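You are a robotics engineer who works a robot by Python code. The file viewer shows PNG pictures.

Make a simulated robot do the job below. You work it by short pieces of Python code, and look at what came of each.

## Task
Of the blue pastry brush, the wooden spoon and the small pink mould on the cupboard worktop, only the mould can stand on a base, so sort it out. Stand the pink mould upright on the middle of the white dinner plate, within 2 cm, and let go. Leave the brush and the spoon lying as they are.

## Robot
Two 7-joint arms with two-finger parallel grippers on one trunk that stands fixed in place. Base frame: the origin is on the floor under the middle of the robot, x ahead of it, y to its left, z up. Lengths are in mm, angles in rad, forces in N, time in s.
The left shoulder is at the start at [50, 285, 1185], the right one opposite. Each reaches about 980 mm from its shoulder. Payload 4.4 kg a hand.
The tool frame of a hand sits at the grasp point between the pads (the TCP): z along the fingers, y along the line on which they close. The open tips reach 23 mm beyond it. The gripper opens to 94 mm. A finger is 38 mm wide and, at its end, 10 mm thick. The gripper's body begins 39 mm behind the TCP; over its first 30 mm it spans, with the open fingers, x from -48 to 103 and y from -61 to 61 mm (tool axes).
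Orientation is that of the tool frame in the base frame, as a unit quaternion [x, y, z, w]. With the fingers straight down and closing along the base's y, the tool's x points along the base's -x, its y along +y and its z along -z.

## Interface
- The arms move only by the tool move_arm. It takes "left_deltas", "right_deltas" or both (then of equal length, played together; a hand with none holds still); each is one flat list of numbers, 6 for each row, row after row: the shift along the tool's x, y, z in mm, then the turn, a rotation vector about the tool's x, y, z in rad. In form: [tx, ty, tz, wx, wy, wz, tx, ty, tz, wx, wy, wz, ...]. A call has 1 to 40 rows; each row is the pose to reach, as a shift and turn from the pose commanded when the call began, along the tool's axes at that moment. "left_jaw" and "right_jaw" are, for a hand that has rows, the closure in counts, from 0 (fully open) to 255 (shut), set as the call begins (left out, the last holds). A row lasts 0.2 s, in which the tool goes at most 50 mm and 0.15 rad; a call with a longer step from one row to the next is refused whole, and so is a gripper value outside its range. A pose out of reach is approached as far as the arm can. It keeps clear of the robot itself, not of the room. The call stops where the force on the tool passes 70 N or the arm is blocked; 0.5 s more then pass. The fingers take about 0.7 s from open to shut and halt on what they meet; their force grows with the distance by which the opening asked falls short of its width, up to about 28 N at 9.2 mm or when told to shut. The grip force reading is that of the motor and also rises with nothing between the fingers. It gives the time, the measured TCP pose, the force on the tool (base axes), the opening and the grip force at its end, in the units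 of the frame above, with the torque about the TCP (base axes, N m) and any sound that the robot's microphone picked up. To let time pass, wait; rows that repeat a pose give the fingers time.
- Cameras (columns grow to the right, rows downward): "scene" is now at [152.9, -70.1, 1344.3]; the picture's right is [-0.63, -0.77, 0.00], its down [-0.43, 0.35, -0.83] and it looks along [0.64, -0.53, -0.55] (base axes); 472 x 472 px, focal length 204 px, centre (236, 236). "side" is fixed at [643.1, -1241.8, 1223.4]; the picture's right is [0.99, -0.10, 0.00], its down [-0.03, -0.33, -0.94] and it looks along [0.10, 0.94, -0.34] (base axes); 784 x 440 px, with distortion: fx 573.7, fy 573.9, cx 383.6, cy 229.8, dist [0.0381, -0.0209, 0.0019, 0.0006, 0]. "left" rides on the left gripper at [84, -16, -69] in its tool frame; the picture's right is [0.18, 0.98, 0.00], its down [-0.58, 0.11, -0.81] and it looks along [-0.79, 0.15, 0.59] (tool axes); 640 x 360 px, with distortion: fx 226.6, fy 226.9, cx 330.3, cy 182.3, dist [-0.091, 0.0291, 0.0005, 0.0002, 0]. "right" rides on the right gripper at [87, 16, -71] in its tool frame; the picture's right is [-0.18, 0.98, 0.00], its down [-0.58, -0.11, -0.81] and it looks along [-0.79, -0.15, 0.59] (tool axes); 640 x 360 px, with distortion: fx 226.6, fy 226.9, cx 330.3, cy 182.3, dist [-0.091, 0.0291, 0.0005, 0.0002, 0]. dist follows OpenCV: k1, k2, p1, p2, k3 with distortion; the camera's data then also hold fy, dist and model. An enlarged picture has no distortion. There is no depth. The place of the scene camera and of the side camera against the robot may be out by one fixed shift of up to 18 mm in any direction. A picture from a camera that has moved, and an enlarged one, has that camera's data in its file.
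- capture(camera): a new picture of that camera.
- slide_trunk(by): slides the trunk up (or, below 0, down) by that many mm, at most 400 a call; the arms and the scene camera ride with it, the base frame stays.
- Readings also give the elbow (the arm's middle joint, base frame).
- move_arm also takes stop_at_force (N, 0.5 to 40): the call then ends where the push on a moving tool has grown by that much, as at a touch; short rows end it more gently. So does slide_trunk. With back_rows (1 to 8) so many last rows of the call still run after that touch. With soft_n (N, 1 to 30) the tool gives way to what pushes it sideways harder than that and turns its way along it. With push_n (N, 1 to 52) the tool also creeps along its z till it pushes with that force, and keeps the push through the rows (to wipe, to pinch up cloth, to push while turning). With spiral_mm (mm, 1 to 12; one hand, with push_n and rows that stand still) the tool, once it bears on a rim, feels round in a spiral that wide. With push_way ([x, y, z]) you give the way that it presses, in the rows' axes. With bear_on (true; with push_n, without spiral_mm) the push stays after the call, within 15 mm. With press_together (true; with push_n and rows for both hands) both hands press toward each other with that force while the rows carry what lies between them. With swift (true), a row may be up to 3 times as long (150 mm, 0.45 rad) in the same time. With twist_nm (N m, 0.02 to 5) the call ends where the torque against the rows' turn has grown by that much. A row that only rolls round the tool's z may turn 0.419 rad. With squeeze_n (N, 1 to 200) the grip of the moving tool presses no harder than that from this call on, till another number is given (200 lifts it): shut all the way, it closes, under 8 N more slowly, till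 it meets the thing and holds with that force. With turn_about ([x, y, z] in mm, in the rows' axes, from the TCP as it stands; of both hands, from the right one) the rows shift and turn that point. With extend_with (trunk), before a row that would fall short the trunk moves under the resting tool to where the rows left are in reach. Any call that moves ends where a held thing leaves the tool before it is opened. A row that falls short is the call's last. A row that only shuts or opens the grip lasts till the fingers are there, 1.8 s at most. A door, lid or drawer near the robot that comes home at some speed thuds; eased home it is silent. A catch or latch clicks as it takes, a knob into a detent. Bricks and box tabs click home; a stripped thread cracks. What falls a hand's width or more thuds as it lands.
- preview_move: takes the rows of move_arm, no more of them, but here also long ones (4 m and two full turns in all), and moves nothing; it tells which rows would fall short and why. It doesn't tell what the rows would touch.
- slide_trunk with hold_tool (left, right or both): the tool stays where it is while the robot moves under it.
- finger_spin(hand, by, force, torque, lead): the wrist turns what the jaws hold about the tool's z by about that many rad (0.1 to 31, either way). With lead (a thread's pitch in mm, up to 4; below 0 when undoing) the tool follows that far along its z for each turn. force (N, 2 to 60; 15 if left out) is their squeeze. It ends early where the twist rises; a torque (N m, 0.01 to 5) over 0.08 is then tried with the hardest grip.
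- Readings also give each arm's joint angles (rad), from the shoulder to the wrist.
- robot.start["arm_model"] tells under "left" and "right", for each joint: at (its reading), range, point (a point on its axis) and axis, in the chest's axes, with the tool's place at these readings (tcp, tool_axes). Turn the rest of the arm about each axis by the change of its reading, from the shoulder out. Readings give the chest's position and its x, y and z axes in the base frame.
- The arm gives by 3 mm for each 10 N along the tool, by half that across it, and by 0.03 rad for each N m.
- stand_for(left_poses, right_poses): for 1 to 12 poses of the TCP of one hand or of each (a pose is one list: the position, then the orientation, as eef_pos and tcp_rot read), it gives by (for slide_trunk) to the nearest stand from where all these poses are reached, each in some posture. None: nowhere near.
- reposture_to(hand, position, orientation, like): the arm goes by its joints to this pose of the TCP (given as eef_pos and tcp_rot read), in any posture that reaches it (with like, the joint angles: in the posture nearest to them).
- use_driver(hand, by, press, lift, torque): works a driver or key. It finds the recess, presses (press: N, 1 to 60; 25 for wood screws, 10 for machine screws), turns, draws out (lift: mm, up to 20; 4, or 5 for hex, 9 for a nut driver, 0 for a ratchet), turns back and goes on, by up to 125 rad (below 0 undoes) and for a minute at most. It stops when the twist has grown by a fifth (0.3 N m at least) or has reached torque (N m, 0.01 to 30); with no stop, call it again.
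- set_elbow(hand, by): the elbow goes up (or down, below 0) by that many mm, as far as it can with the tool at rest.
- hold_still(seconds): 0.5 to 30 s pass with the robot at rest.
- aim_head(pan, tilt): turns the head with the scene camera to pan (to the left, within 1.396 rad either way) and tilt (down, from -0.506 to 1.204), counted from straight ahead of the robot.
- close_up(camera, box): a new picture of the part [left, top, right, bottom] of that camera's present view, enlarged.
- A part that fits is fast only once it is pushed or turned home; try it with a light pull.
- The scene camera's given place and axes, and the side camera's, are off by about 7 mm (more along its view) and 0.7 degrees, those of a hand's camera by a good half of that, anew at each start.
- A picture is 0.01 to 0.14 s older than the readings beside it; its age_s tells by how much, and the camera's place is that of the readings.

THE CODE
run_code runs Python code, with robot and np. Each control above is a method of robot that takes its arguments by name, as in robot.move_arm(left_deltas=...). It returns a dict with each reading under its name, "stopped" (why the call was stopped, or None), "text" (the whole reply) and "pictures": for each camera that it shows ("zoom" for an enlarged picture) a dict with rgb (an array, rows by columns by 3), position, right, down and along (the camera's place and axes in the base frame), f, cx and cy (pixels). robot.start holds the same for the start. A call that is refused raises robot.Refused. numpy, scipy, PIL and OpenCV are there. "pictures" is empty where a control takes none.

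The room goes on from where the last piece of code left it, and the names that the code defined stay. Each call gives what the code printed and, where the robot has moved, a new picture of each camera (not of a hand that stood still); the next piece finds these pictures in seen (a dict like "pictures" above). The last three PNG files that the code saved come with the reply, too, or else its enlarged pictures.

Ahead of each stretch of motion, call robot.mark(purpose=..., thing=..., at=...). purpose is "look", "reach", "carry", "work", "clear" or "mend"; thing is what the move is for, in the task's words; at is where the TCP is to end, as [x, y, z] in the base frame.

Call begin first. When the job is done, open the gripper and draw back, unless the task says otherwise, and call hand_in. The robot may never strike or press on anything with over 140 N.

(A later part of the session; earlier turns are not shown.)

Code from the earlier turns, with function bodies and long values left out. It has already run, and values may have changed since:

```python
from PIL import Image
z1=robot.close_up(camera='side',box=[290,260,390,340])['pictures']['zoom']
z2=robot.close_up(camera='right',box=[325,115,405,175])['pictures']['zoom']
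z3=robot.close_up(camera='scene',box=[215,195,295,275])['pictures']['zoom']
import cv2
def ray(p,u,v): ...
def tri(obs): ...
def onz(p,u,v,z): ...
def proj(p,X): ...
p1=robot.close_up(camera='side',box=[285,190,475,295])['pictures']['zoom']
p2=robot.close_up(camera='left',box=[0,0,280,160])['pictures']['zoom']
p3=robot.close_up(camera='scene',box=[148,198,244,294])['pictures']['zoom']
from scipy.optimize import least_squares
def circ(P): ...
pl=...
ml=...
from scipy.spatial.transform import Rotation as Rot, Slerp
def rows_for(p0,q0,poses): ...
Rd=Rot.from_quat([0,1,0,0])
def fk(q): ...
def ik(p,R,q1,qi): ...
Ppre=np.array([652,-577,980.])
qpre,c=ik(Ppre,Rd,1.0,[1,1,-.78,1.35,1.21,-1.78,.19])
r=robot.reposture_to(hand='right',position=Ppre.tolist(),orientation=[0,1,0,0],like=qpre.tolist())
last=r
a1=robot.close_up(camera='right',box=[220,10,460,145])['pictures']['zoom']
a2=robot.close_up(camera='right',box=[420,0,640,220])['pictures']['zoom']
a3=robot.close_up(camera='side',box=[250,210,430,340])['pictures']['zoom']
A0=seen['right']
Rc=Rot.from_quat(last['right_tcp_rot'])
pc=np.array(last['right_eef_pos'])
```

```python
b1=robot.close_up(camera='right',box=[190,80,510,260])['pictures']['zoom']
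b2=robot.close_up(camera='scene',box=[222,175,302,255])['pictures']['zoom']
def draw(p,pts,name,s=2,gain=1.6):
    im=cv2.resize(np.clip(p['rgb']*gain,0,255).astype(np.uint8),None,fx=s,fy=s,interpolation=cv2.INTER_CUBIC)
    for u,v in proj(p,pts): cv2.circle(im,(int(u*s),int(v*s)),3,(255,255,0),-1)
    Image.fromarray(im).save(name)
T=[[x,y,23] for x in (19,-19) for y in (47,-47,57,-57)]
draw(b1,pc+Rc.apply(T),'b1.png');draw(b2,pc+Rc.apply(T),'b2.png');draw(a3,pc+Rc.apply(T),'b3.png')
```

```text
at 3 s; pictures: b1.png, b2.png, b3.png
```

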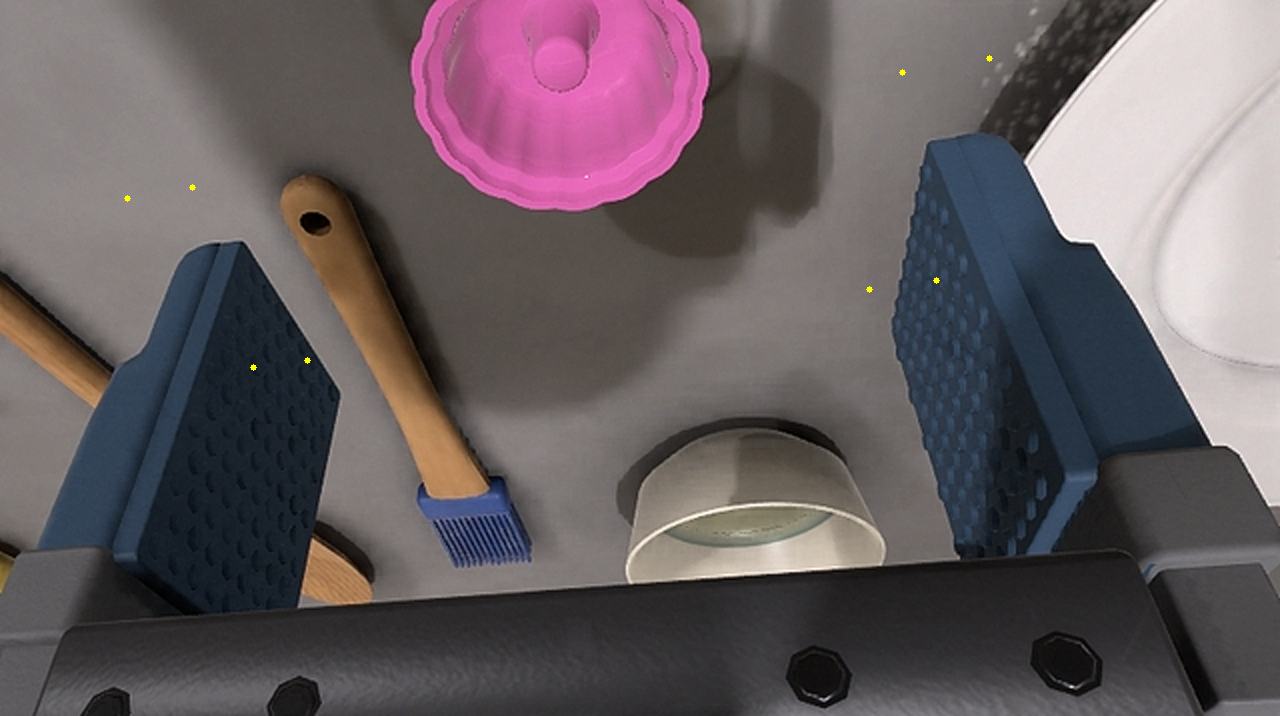

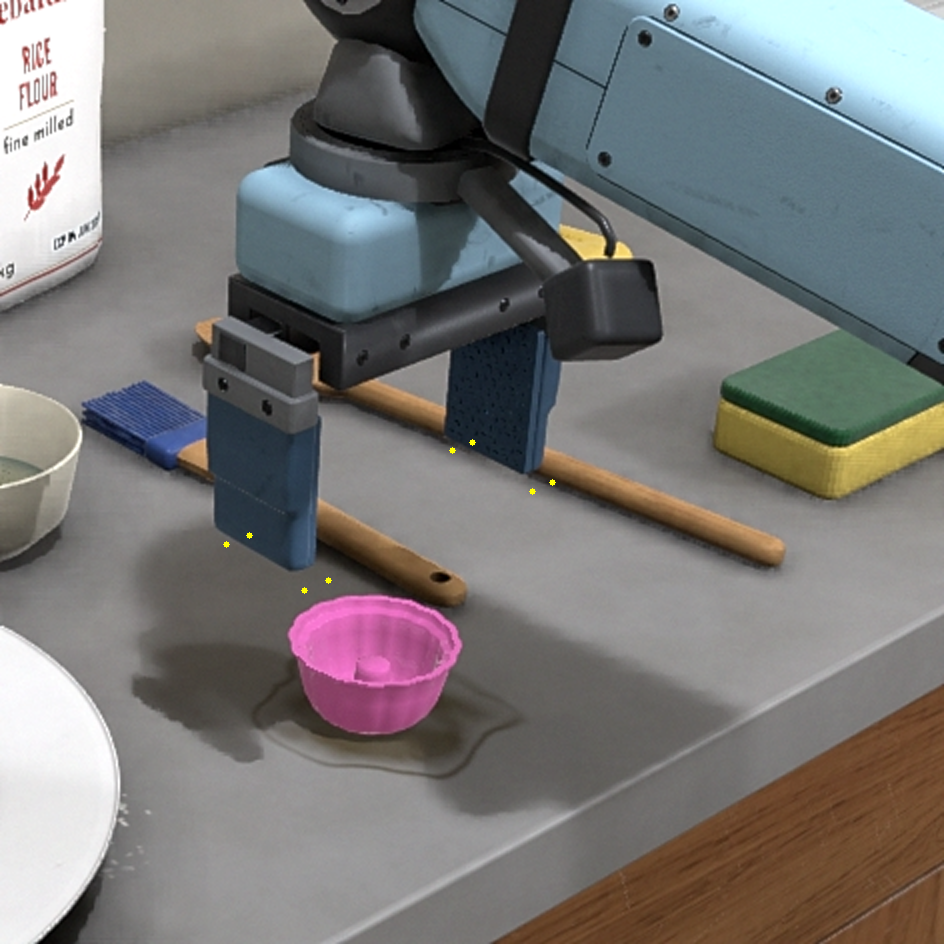

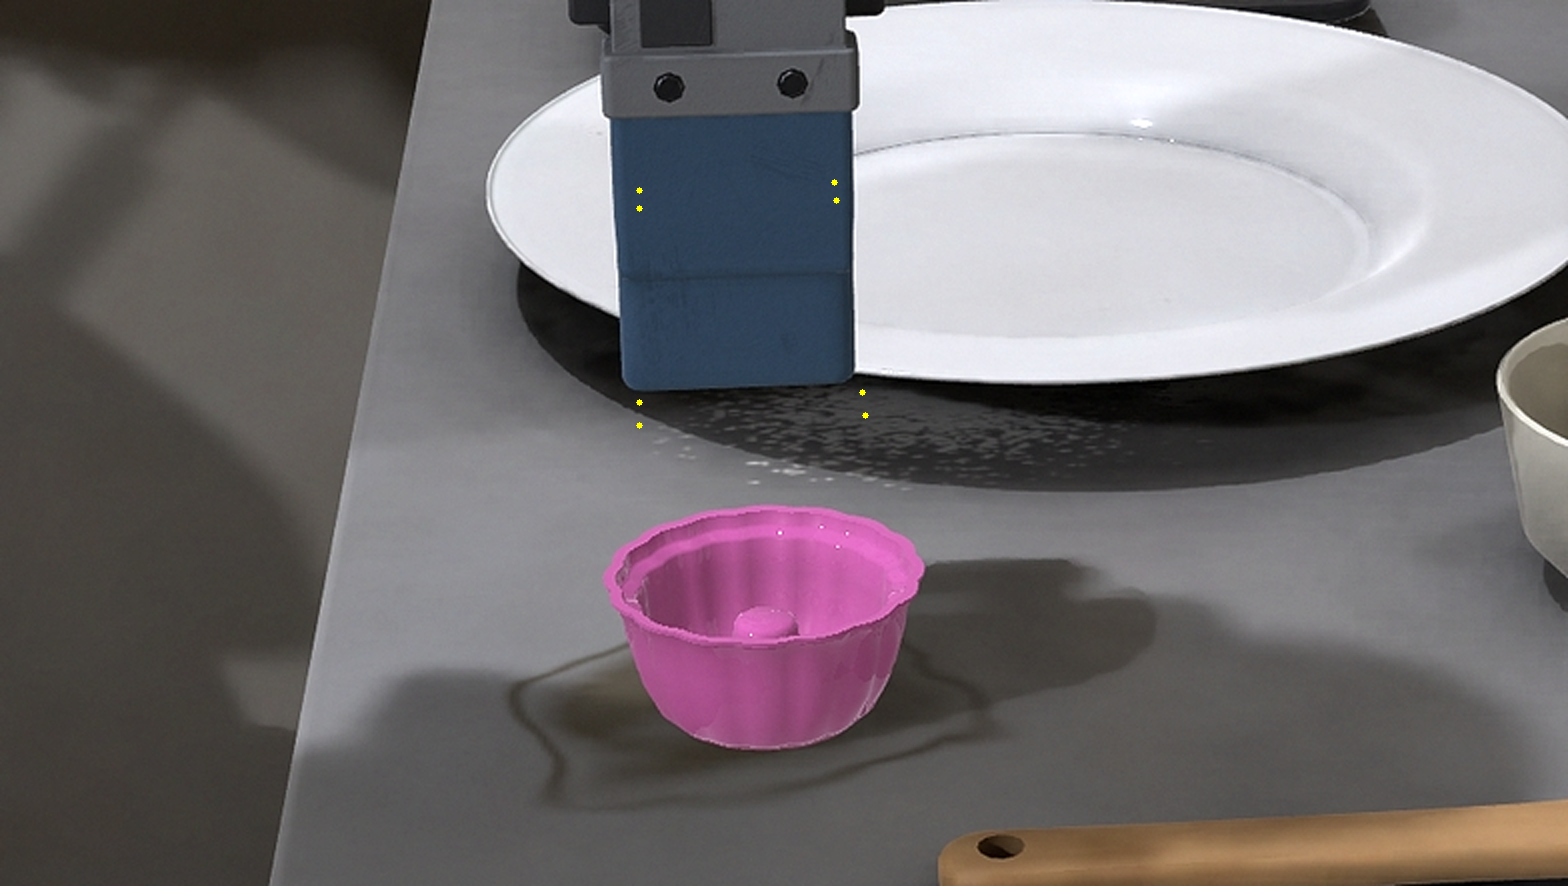

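```python
cams=['side','scene','right','left']
def corr(p,e):
    B=np.array([p['right'],p['down'],p['along']]).T
    B2=B@Rot.from_rotvec(e[3:]).as_matrix()
    q=dict(p);q['position']=p['position']+B@e[:3];q['right'],q['down'],q['along']=B2.T;return q
PTS={'hole':[('side',z1,569,410),('right',z2,114,280),('scene',z3,261,171),('right',a1,137,328)],
'st1':[('side',z1,170,288),('right',z2,322,56),('scene',z3,262,270),('right',a1,306,22)],
'st2':[('side',z1,200,375),('right',z2,180,94),('scene',z3,302,240),('right',a1,158,88)]}
TIPS=[('right',b1,pc,Rc,(19,47),928/2,141/2),('right',b1,pc,Rc,(-19,47),892/2,322/2),('right',b1,pc,Rc,(19,-47),242/2,241/2),('right',b1,pc,Rc,(-19,-47),341/2,396/2),
('side',a3,pc,Rc,(19,-57),623/2,391/2),('side',a3,pc,Rc,(-19,-57),854/2,382/2),
('scene',b2,pc,Rc,(-19,57),215/2,529/2),('scene',b2,pc,Rc,(19,47),316/2,564/2),('scene',b2,pc,Rc,(19,-47),526/2,474/2),('scene',b2,pc,Rc,(-19,-47),445/2,434/2)]
cn=lambda k:k.rstrip('0123456789')
def solve():
    def f(x):
        E={c:x[6*i:6*i+6] for i,c in enumerate(cams)};L=x[24];m=x[25:29];P=x[29:33];res=[]
        for c in cams:
            s=(9,0.012) if c in('side','scene') else (3.5,0.007)
            res+=list(E[c][:3]/s[0])+list(E[c][3:]/s[1])
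        res.append((L-22)/3)
        for c,p,pp,RR,xy,u,v in TIPS:
            o,d=ray(corr(p,E[c]),u,v);res+=list(np.cross(pp+RR.apply([*xy,L])-o,d)/0.8)
        for i,(k,ob) in enumerate(PTS.items()):
            X=x[33+3*i:36+3*i]
            for c,p,u,v in ob:
                o,d=ray(corr(p,E[c]),u,v);res+=list(np.cross(X-o,d)/(0.7 if k=='hole' else 2))
        for D,C in ((ml,m),(pl,P)):
            for k,(p,pts) in D.items():
                q=corr(p,E[cn(k)])
                for u,v in pts: res.append((np.linalg.norm(onz(q,u,v,C[2])[:2]-C[:2])-C[3])/1.2)
        return np.array(res)
    x0=np.r_[np.zeros(24),20,658,-576,908,29,733,-350,900,134,695,-646,888,612,-565,879,620,-610,879]
    s=least_squares(f,x0,x_scale='jac');sd=np.sqrt(np.diag(np.linalg.inv(s.jac.T@s.jac)))
    np.set_printoptions(precision=3,suppress=True)
    print(s.cost,s.x[:24].reshape(4,6));print('L',s.x[24],sd[24],'mould',s.x[25:29],sd[25:29],'plate',s.x[29:33],sd[29:33],'pts',s.x[33:])
    return s.x
X=solve()
E={c:X[6*i:6*i+6] for i,c in enumerate(cams)}
# mould base, plate well
for z in (876,879,882,885,888):
    print(z,'base',circ([onz(corr(z1,E['side']),u,v,z) for u,v in [(300,310),(335,327),(375,332),(420,324),(455,306)]]),
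     'well',circ([onz(corr(p1,E['side']),u,v,z) for u,v in [(191,238),(230,195),(300,174),(385,167),(480,176),(550,200),(585,235)]]),
     circ([onz(corr(p3,E['scene']),u,v,z) for u,v in [(137,248),(160,209),(200,188),(250,180),(300,188),(339,225)]]),
     circ([onz(corr(p2,E['left']),u,v,z) for u,v in [(199,110),(225,175),(280,229),(340,260),(400,270),(250,64)]]))
```

```text
29.774639566297513 [[-2.852  8.996 -3.879  0.003  0.009  0.002]
 [ 0.83  -0.038  4.778 -0.008  0.004 -0.002]
 [-3.751 -4.91  -3.794  0.014 -0.008 -0.001]
 [-0.071  3.081 -5.661 -0.001 -0.005 -0.002]]
L 23.971548466861723 2.0009987908845708 mould [ 655.601 -581.153  895.105   29.556] [0.587 0.541 2.075 0.245] plate [ 732.823 -354.172  891.54   135.42 ] [1.141 0.847 2.121 0.449] pts [ 693.304 -653.422  875.646  607.963 -569.616  867.593  615.067 -615.694
  868.663]
876 base [ 655.  -595.3   19.2    0.2] well [ 731.4 -364.1   78.6    0.7] [ 728.1 -353.6   76.8    0.4] [ 729.8 -353.9   76.5    0.8]
879 base [ 654.9 -601.1   19.1    0.2] well [ 730.6 -371.9   77.9    0.7] [ 724.4 -351.8   76.4    0.4] [ 727.7 -351.6   75.8    0.8]
882 base [ 654.8 -606.8   18.9    0.2] well [ 729.8 -379.7   77.3    0.7] [ 720.7 -349.9   75.9    0.4] [ 725.6 -349.4   75.1    0.8]
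885 base [ 654.6 -612.6   18.7    0.2] well [ 729.  -387.5   76.6    0.6] [ 717.  -348.1   75.4    0.4] [ 723.5 -347.1   74.5    0.8]
888 base [ 654.5 -618.3   18.6    0.2] well [ 728.2 -395.3   75.9    0.6] [ 713.4 -346.3   74.9    0.4] [ 721.4 -344.9   73.8    0.7]
at 3 s; pictures: none, as the robot has not moved
```

```python
cmd=Ppre.copy()
def smooth(p0,p1,n):
    s=np.linspace(0,1,n+1)[1:];s=s*s*(3-2*s);return [np.array(p0)+(np.array(p1)-np.array(p0))*t for t in s]
G=np.array([656,-581,901.])
cur=np.array(last['right_eef_pos'])
print(robot.preview_move(right_deltas=rows_for(cur,[0,1,0,0],[(G,Rd),([656,-581,950],Rd),([732,-354,950],Rd),([732,-354,903],Rd),([700,-380,1030],Rd)]))['text'])
robot.mark(purpose='reach',thing='pink mould',at=G.tolist())
r=robot.move_arm(right_deltas=rows_for(cur,[0,1,0,0],[(p,Rd) for p in smooth(cur,G,6)]))
last=r;print(r['text'])
c1=robot.close_up(camera='side',box=[250,230,430,340])['pictures']['zoom']
c2=robot.close_up(camera='scene',box=[215,190,295,270])['pictures']['zoom']
```

```text
every row is in reach
clock: 4.4
left_eef_pos: [583.2, -87.3, 1134.6]
left_tcp_rot: [0.0, 1.0, 0.0, 0.0]
left_ft_force: [-0.1, 0.0, -0.5]
left_ft_torque: [0.01, 0.01, 0.0]
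left_gripper_width: 94.1
left_finger_force: 0.0
left_joint angles: [1.422, -0.019, -1.086, 1.374, 1.307, -2.011, 1.297]
left_elbow: [466.8, 257.8, 1131.8]
right_eef_pos: [656.5, -581.9, 902.0]
right_tcp_rot: [-0.001, 1.0, 0.001, 0.002]
right_ft_force: [-0.6, 0.0, 0.0]
right_ft_torque: [-0.03, 0.0, -0.02]
right_gripper_width: 94.1
right_finger_force: 0.1
right_joint angles: [0.888, 0.944, -0.75, 1.262, 1.138, -1.663, 0.134]
right_elbow: [257.5, -620.3, 1033.7]
right joints allow a turn about the tool's z of: [2.967, -3.142]
trunk travel left (down, up): [-264.0, 299.0]
chest position: [-1.3, -0.0, 1185.5]
chest axes: [[1.0, 0.0, 0.0], [0.0, 1.0, 0.0], [0.0, 0.0, 1.0]]
head pan, tilt: [-0.686, 0.588]
at 4 s; pictures: scene, right, side, 030_zoom.png, 031_zoom.png
```

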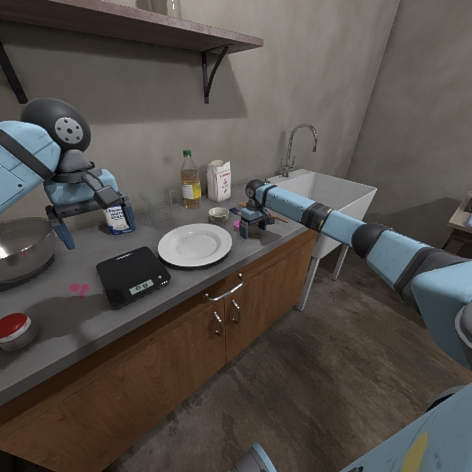

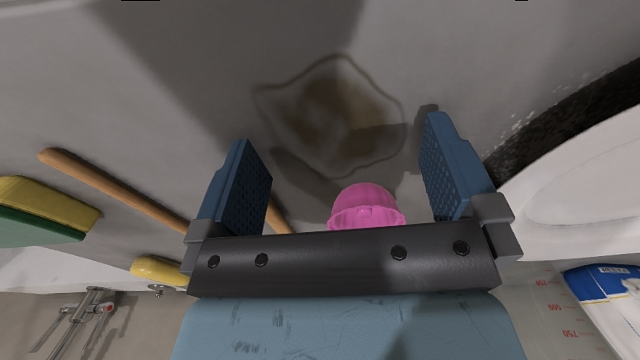

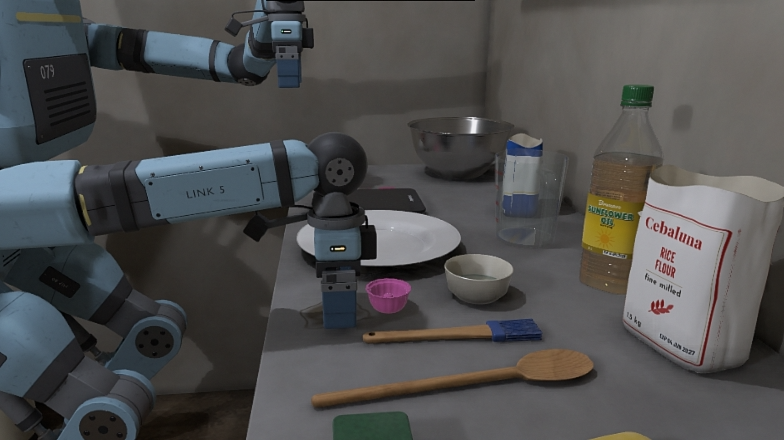

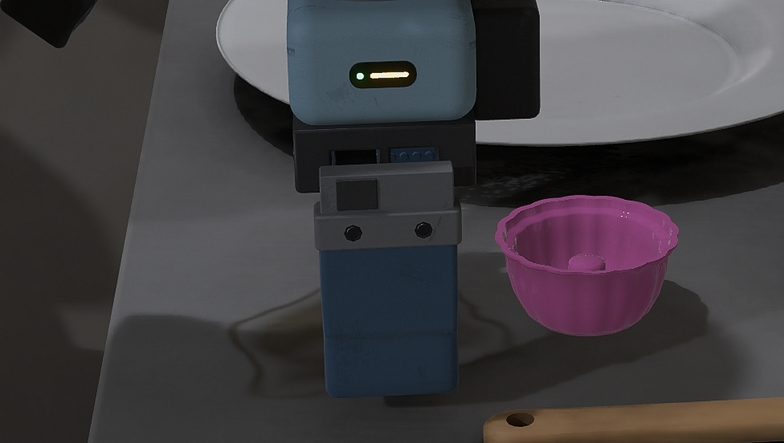

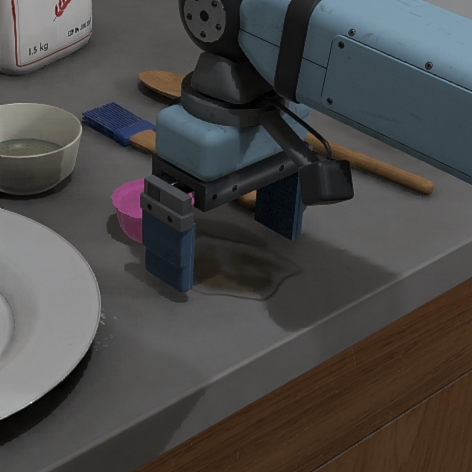

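```python
d1=robot.close_up(camera='side',box=[330,255,450,335])['pictures']['zoom']
d2=robot.close_up(camera='right',box=[290,160,440,245])['pictures']['zoom']
d3=robot.close_up(camera='scene',box=[200,185,280,265])['pictures']['zoom']
print(circ([onz(corr(c1,E['side']),u,v,895.1) for u,v in [(496,236),(679,231),(587,195),(585,274)]]))
```

```text
[ 723.  -570.2   29.8    0.1]
at 4 s; pictures: 033_zoom.png, 034_zoom.png, 035_zoom.png
```

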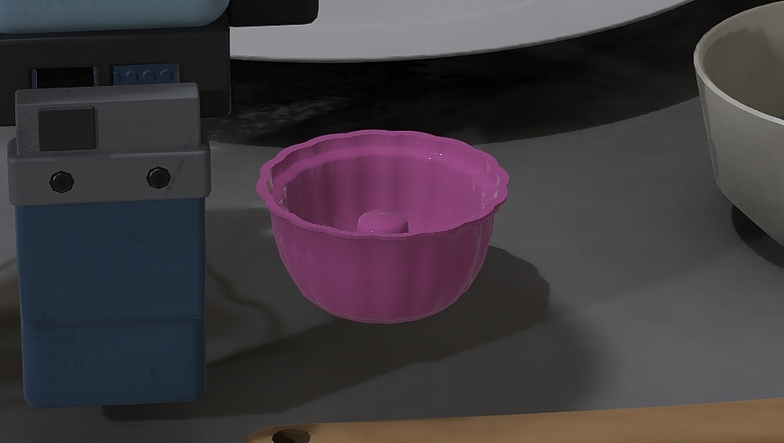

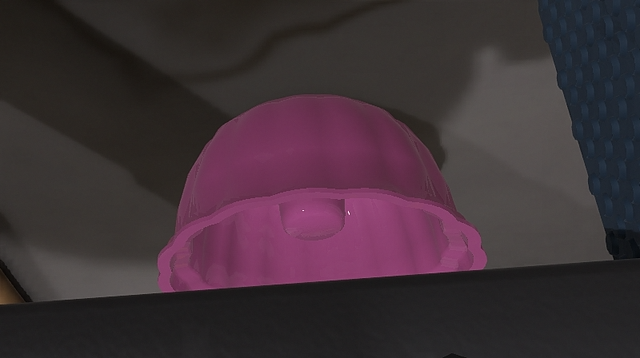

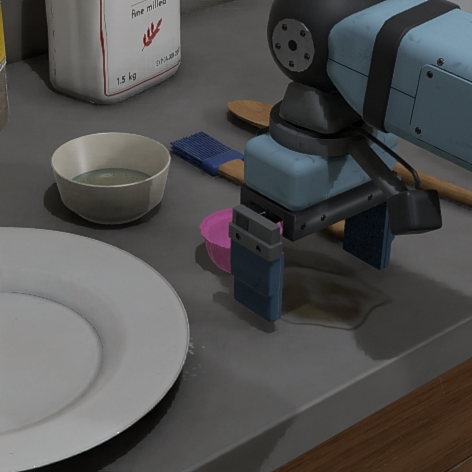

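```python
print('side',circ([onz(corr(d1,E['side']),u,v,895.1) for u,v in [(257,186),(510,180),(382,129),(380,238)]]))
pts=[onz(corr(d2,E['right']),u,v,895.1) for u,v in [(158,265),(185,225),(240,199),(320,187),(400,193),(455,215),(486,260)]]
print('right',circ(pts), least_squares(lambda c:np.linalg.norm(np.array(pts)[:,:2]-c,axis=1)-29.6,[723,-570]).x)
pts=[onz(corr(d3,E['scene']),u,v,895.1) for u,v in [(200,228),(210,215),(228,209)]]
print('scene',np.linalg.norm(np.array(pts)[:,:2]-[723,-570],axis=1))
print('bowl',circ([onz(corr(d3,E['scene']),u,v,915) for u,v in [(51,162),(172,156),(110,132),(112,187)]]))
sc=corr(z3,E['scene'])
print('brush',[np.round(onz(sc,u,v,876)) for u,v in [(268,181),(200,150),(130,110),(115,108),(85,92)]])
print('brush now',onz(corr(c1,E['side']),519,419,875.6))
```

```text
side [ 722.9 -570.2   29.9    0.1]
right [ 720.1 -570.6   29.3    0.4] [ 720.476 -570.658]
scene [30.255 29.371 28.878]
bowl [ 839.3 -538.4   45.9    0.3]
brush [array([ 680., -646.,  876.]), array([ 746., -639.,  876.]), array([ 831., -639.,  876.]), array([ 842., -631.,  876.]), array([ 880., -630.,  876.])]
brush now [ 692.879 -652.822  875.6  ]
at 4 s; pictures: none, as the robot has not moved
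```

```python
cur=np.array(last['right_eef_pos']);G=np.array([722,-570.3,902.])
path=smooth(cur,G,6);ys=smooth(cur,G,4)
for i,p in enumerate(path): p[1]=ys[min(i,3)][1]
robot.mark(purpose='mend',thing='pink mould',at=G.tolist())
r=robot.move_arm(right_deltas=rows_for(cur,[0,1,0,0],[(p,Rd) for p in path]))
last=r;print({k:v for k,v in r.items() if k.startswith('right') or k in('stopped','sound')})
c1=robot.close_up(camera='side',box=[300,230,480,340])['pictures']['zoom']
c2=robot.close_up(camera='scene',box=[200,185,280,265])['pictures']['zoom']
```

```text
{'stopped': None, 'right_eef_pos': [722.2, -569.0, 901.4], 'right_tcp_rot': [-0.001, 1.0, 0.001, 0.002], 'right_ft_force': [1.1, 0.3, -0.6], 'right_ft_torque': [0.0, 0.01, -0.01], 'right_gripper_width': 94.1, 'right_finger_force': 0.0, 'right_joint angles': [1.031, 0.777, -0.792, 0.991, 1.052, -1.658, 0.04], 'right_elbow': [322.4, -568.3, 1037.1], "right joints allow a turn about the tool's z of": [3.665, -2.967]}
at 6 s; pictures: scene, right, side, 037_zoom.png, 038_zoom.png
```

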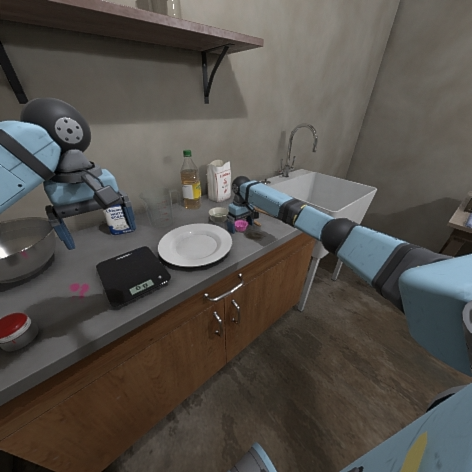

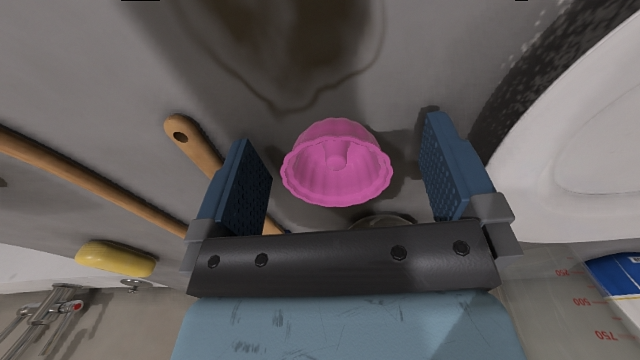

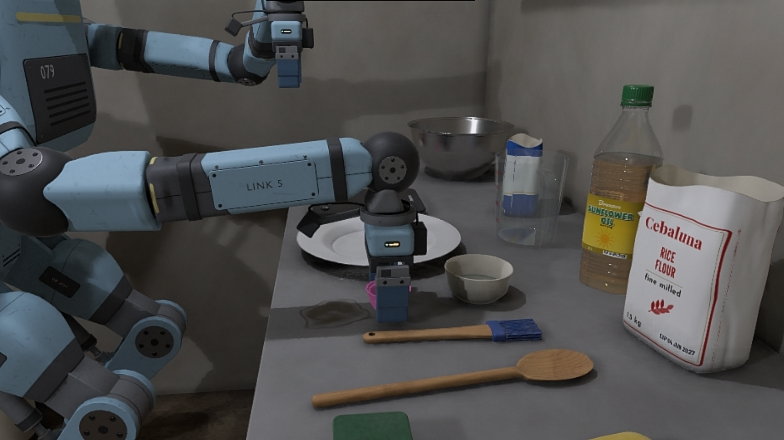

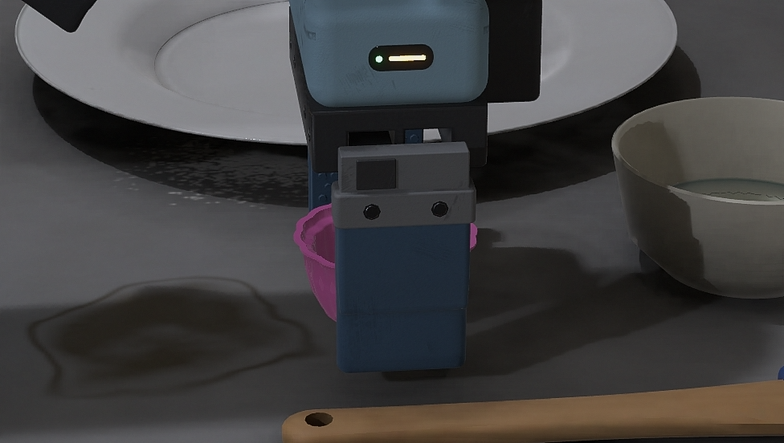

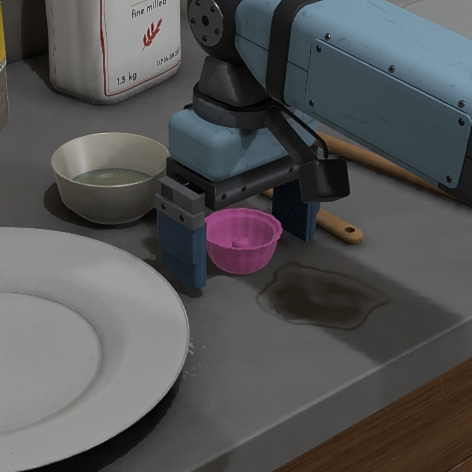

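```python
def show(r): print({k:v for k,v in r.items() if not k.startswith(('left','chest','head','trunk')) and k not in('text','pictures')})
robot.mark(purpose='reach',thing='pink mould',at=list(last['right_eef_pos']))
r=robot.move_arm(right_deltas=[0]*6,right_jaw=255,squeeze_n=8)
last=r;show(r)
c1=robot.close_up(camera='right',box=[230,95,440,235])['pictures']['zoom']
c2=robot.close_up(camera='scene',box=[200,185,280,265])['pictures']['zoom']
```

```text
{'stopped': None, 'clock': 8.6, 'right_eef_pos': [722.0, -569.0, 901.4], 'right_tcp_rot': [-0.001, 1.0, 0.0, 0.002], 'right_ft_force': [0.2, -0.7, 0.5], 'right_mean force': [0.02, -0.01, -0.07], 'right_ft_torque': [-0.02, -0.02, 0.02], 'right_gripper_width': 58.3, 'right_finger_force': 6.5, 'right_joint angles': [1.031, 0.777, -0.792, 0.991, 1.051, -1.656, 0.04], 'right_elbow': [322.4, -568.3, 1037.1], "right joints allow a turn about the tool's z of": [3.665, -2.967]}
at 9 s; pictures: scene, right, side, 041_zoom.png, 042_zoom.png
```

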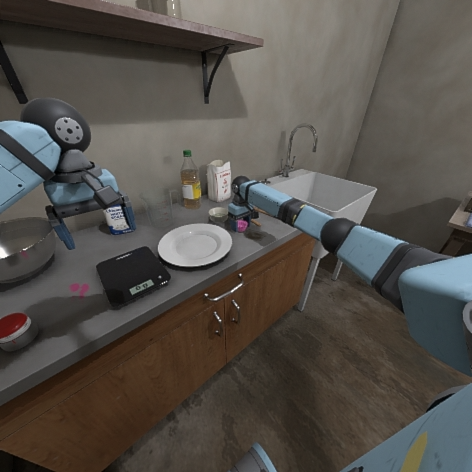

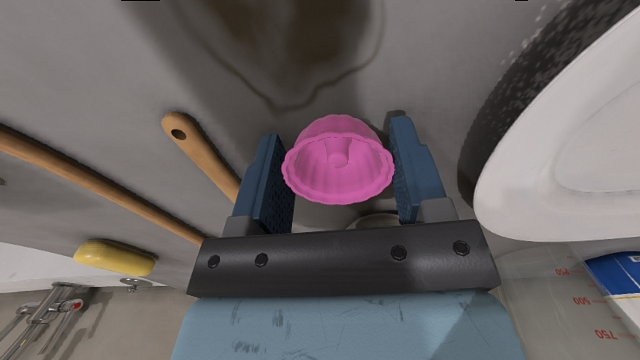

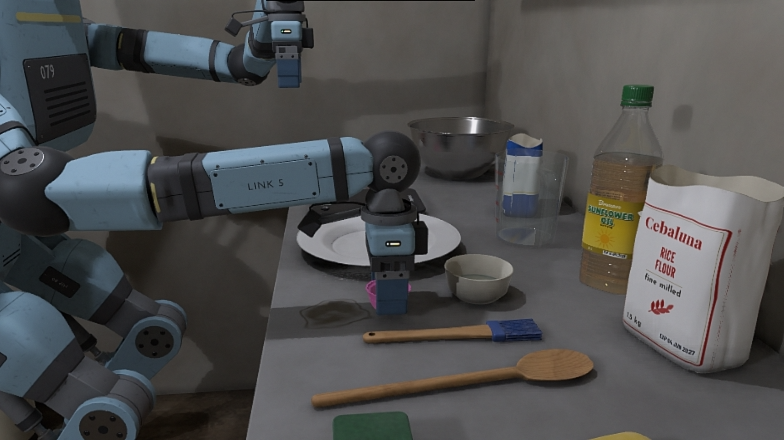

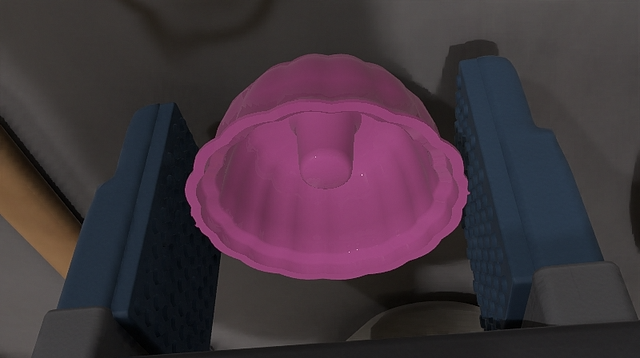

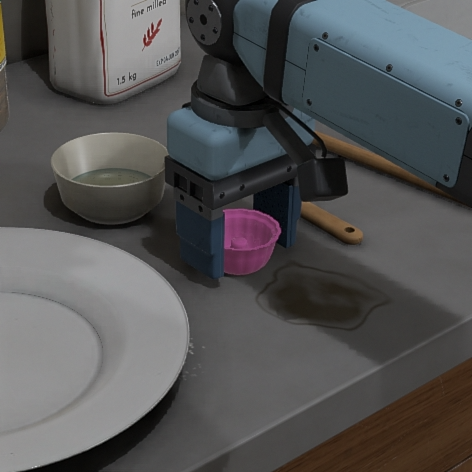

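```python
cur=np.array(last['right_eef_pos'])
mc=circ([onz(corr(c1,E['right']),u,v,895.1) for u,v in [(185,190),(468,185),(325,97),(325,279),(222,132),(432,129),(225,250),(430,248)]]);print(mc)
off=mc[:2]-cur[:2];print(off)
T=np.array([732.5-off[0],-354,922.])
ctrl=np.array([cur,cur+[0,0,95],[T[0],T[1]-10,990],T])
s=np.linspace(0,1,13)[1:];s=s*s*(3-2*s)
path=[(1-t)**3*ctrl[0]+3*(1-t)**2*t*ctrl[1]+3*(1-t)*t*t*ctrl[2]+t**3*ctrl[3] for t in s]
print(np.round(path))
rows=rows_for(cur,[0,1,0,0],[(p,Rd) for p in path])
pv=robot.preview_move(right_deltas=rows)['text'];print(pv)
if 'every row' in pv and abs(off).max()<8:
    robot.mark(purpose='carry',thing='pink mould',at=T.tolist())
    r=robot.move_arm(right_deltas=rows);last=r;show(r)
    e1=robot.close_up(camera='side',box=[285,180,475,285])['pictures']['zoom']
    e2=robot.close_up(camera='scene',box=[148,198,244,294])['pictures']['zoom']
```

```text
[ 723.7 -568.7   29.7    0.3]
[1.7 0.3]
[[ 722. -569.  907.]
 [ 722. -566.  921.]
 [ 723. -556.  939.]
 [ 723. -535.  956.]
 [ 725. -503.  968.]
 [ 726. -465.  973.]
 [ 728. -427.  970.]
 [ 729. -394.  962.]
 [ 730. -371.  949.]
 [ 731. -359.  936.]
 [ 731. -355.  926.]
 [ 731. -354.  922.]]
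every row is in reach
{'stopped': None, 'clock': 11.5, 'right_eef_pos': [731.3, -356.0, 922.1], 'right_tcp_rot': [-0.001, 1.0, 0.0, 0.001], 'right_ft_force': [0.8, 0.2, 0.0], 'right_ft_torque': [-0.02, -0.01, -0.03], 'right_gripper_width': 58.3, 'right_finger_force': 7.2, 'right_joint angles': [1.042, 0.586, -0.857, 1.234, 1.021, -1.766, 0.431], 'right_elbow': [362.4, -503.1, 1015.1], "right joints allow a turn about the tool's z of": [2.793, -3.491]}
at 11 s; pictures: scene, right, side, 046_zoom.png, 047_zoom.png
```

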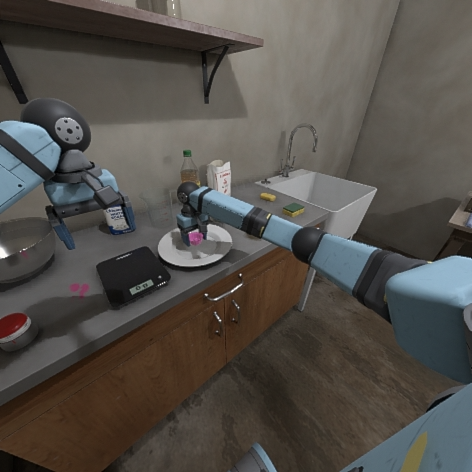

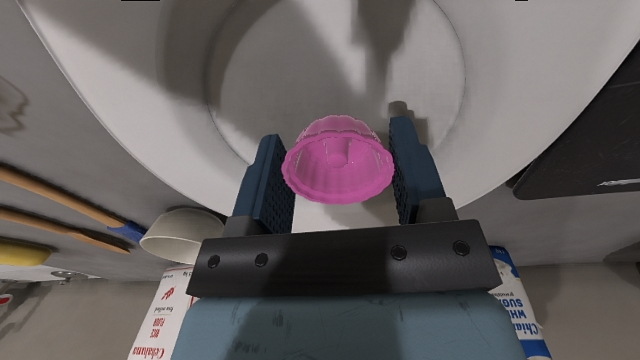

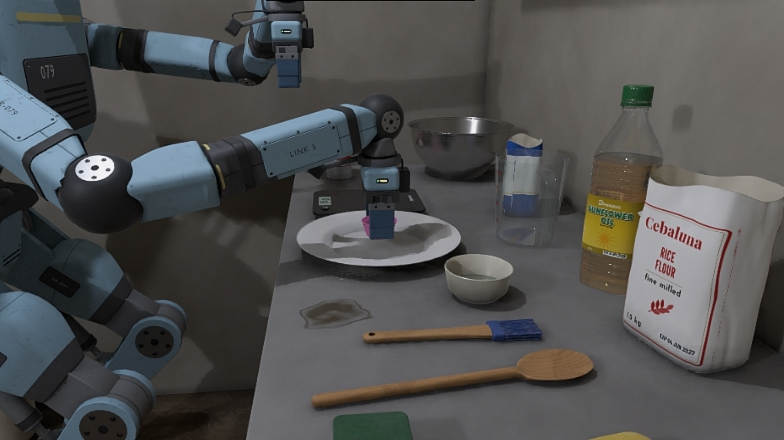

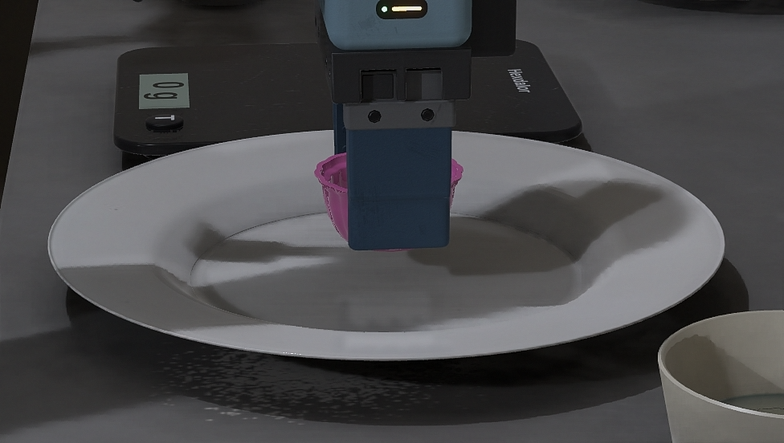

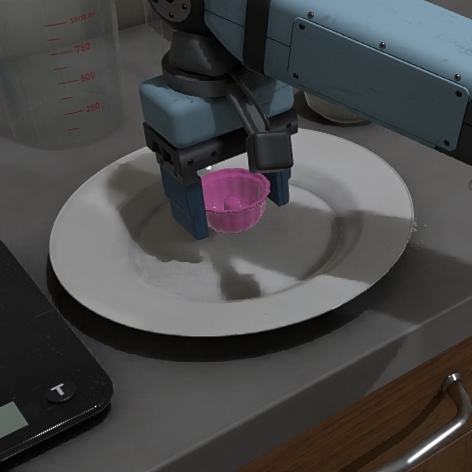

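```python
q=corr(seen['right'],E['right'])
pcn=circ([onz(q,u,v,891.5) for u,v in [(15,0),(60,70),(110,133),(165,183),(215,211),(480,198),(540,158),(600,93)]]);print('plate',pcn)
cur=np.array(last['right_eef_pos'])
if np.linalg.norm(pcn[:2]-[732.5,-354])<6:
    path=[[731,-354.5,z] for z in (917.5,913,910,908,906.5,905.3,904.2,903.1,902,901)]
    robot.mark(purpose='carry',thing='pink mould',at=[731,-354.5,905])
    r=robot.move_arm(right_deltas=rows_for(cur,[0,1,0,0],[(p,Rd) for p in path]),stop_at_force=2);last=r;show(r)
    e1=robot.close_up(camera='right',box=[230,95,440,235])['pictures']['zoom']
    e2=robot.close_up(camera='scene',box=[156,205,236,285])['pictures']['zoom']
```

```text
plate [ 731.9 -356.4  138.     0.7]
{'stopped': "stopped in row 6 (right hand): the force on the tool changed by as much as was asked; the commanded pose now lies on the row's line, as far along as the tool got", 'clock': 13.2, 'right_eef_pos': [731.5, -353.9, 907.6], 'right_tcp_rot': [-0.001, 1.0, 0.0, 0.002], 'right_ft_force': [0.5, -0.3, 0.1], 'right_ft_torque': [0.0, 0.0, -0.01], 'right_gripper_width': 58.3, 'right_finger_force': 7.4, 'right_joint angles': [1.026, 0.581, -0.86, 1.225, 1.011, -1.744, 0.428], 'right_elbow': [364.9, -502.5, 1007.7], "right joints allow a turn about the tool's z of": [2.967, -3.491], 'stopped in row 6 (right hand)': "the force on the tool changed by as much as was asked; the commanded pose now lies on the row's line, as far along as the tool got"}
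at 13 s; pictures: scene, right, side, 050_zoom.png, 051_zoom.png
```

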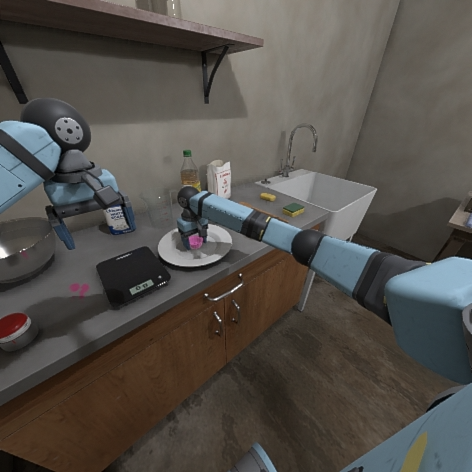

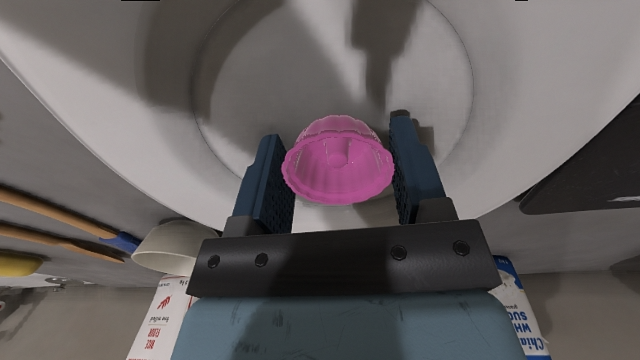

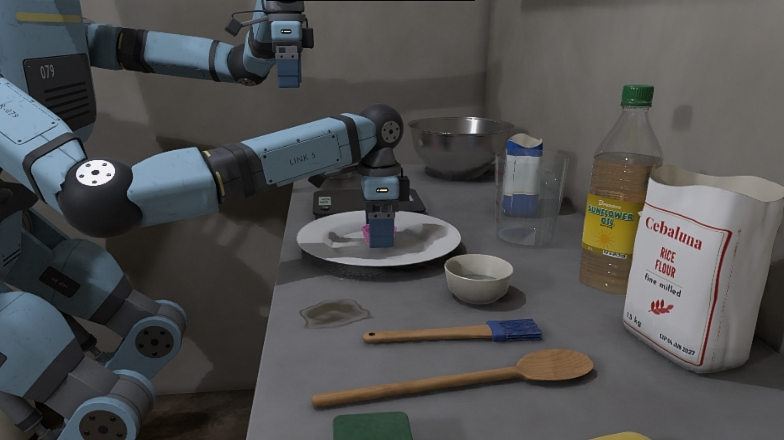

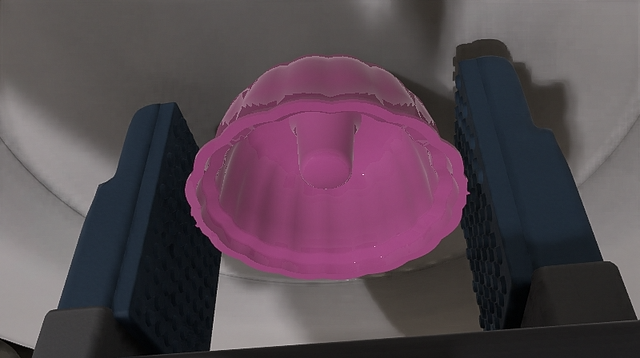

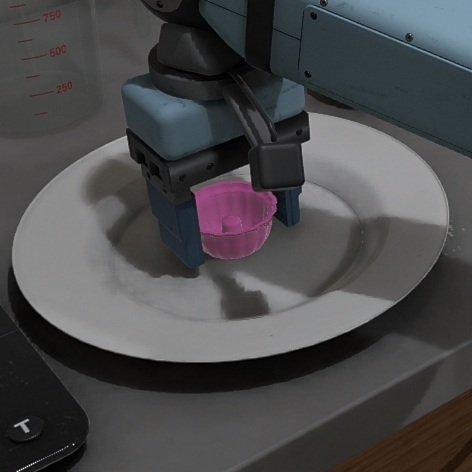

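```python
cur=np.array(last['right_eef_pos']);T=np.array([660,-385,1040.])
robot.mark(purpose='clear',thing='pink mould',at=T.tolist())
r=robot.move_arm(right_deltas=[0]*6,right_jaw=0);show(r)
if r['right_gripper_width']>85:
    ctrl=np.array([cur,cur+[0,0,70],cur+[-10,-5,115],T])
    s=np.linspace(0,1,9)[1:];s=s*s*(3-2*s)
    path=[(1-t)**3*ctrl[0]+3*(1-t)**2*t*ctrl[1]+3*(1-t)*t*t*ctrl[2]+t**3*ctrl[3] for t in s]
    r=robot.move_arm(right_deltas=rows_for(cur,[0,1,0,0],[(p,Rd) for p in path]));show(r)
last=r
f1=robot.close_up(camera='side',box=[285,190,475,295])['pictures']['zoom']
f2=robot.close_up(camera='left',box=[0,0,280,160])['pictures']['zoom']
f3=robot.close_up(camera='right',box=[190,10,540,230])['pictures']['zoom']
```

```text
{'stopped': None, 'clock': 13.7, 'right_eef_pos': [731.5, -353.9, 907.6], 'right_tcp_rot': [-0.001, 1.0, 0.0, 0.002], 'right_ft_force': [0.3, 0.7, -0.2], 'right_mean force': [0.3, 0.12, 0.14], 'right_ft_torque': [0.02, -0.01, 0.0], 'right_gripper_width': 94.1, 'right_finger_force': 0.1, 'right_joint angles': [1.026, 0.581, -0.86, 1.225, 1.011, -1.744, 0.428], 'right_elbow': [364.9, -502.5, 1007.7], "right joints allow a turn about the tool's z of": [2.967, -3.491]}
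{'stopped': None, 'clock': 15.7, 'right_eef_pos': [660.8, -384.1, 1040.6], 'right_tcp_rot': [-0.001, 1.0, 0.0, 0.002], 'right_ft_force': [0.1, 0.2, -0.5], 'right_ft_torque': [-0.03, 0.04, -0.01], 'right_gripper_width': 94.1, 'right_finger_force': 0.1, 'right_joint angles': [1.244, 0.845, -1.038, 1.536, 1.337, -1.836, 0.6], 'right_elbow': [327.0, -589.0, 1098.8], "right joints allow a turn about the tool's z of": [2.443, -3.491]}
at 16 s; pictures: scene, right, side, 055_zoom.png, 056_zoom.png, 057_zoom.png
```

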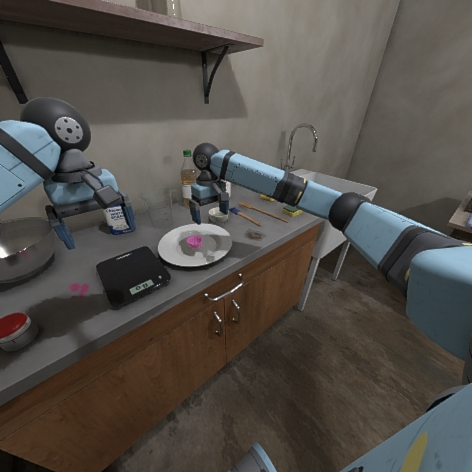

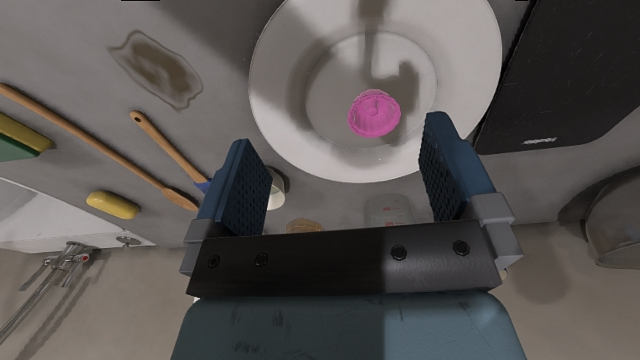

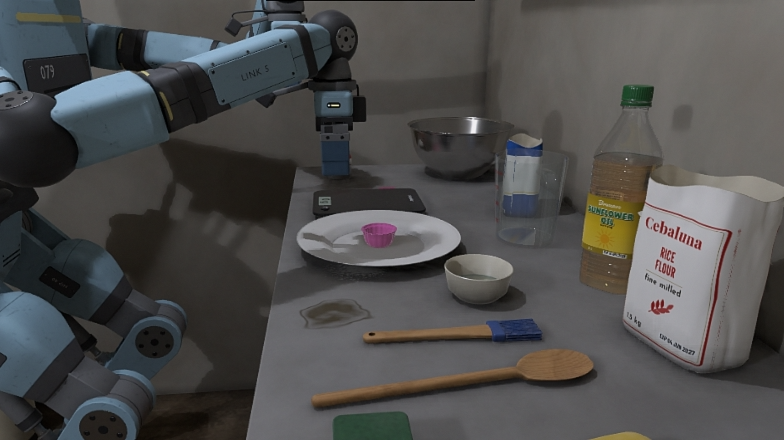

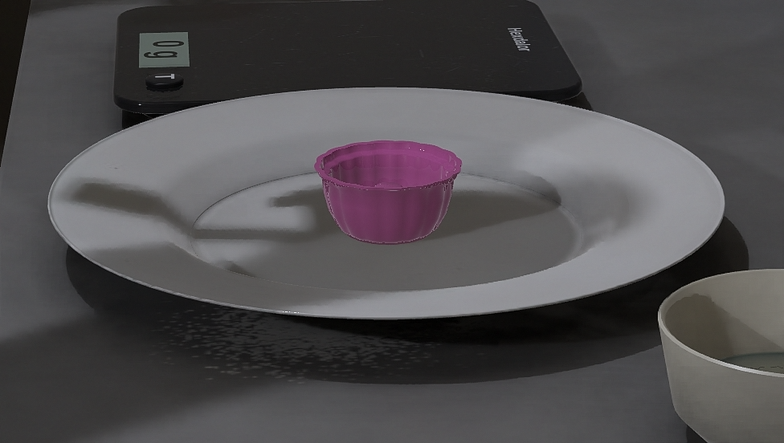

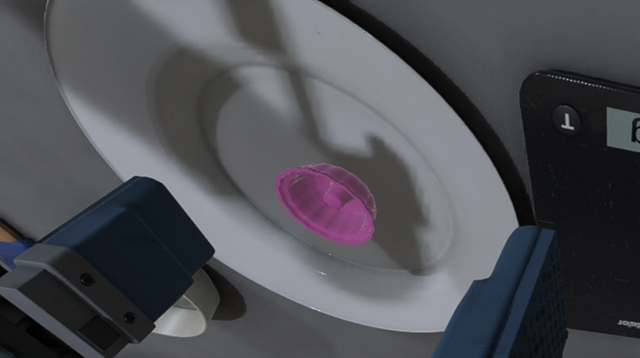

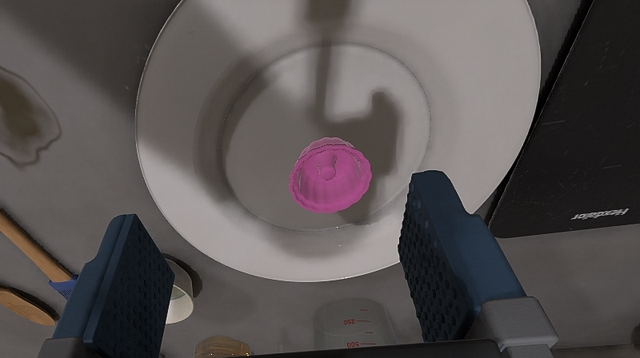

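```python
q=corr(f3,E['right'])
print('plate',circ([onz(q,u,v,891.5) for u,v in [(135,125),(150,55),(182,0),(160,208),(230,266),(305,282),(380,270),(500,183),(541,65),(527,0)]]))
print('mould',circ([onz(q,u,v,901.3) for u,v in [(289,182),(372,175),(331,144),(329,213)]]))
print('side',circ([onz(corr(f1,E['side']),u,v,901.3) for u,v in [(314,166),(462,164),(388,141),(388,190)]]))
```

```text
plate [ 730.4 -355.7  135.6    0.3]
mould [ 730.8 -353.    30.1    0.2]
side [ 733.2 -354.6   29.7    0. ]
at 16 s; pictures: none, as the robot has not moved
```

Request:
hand_in()

```text
Handed in.
```

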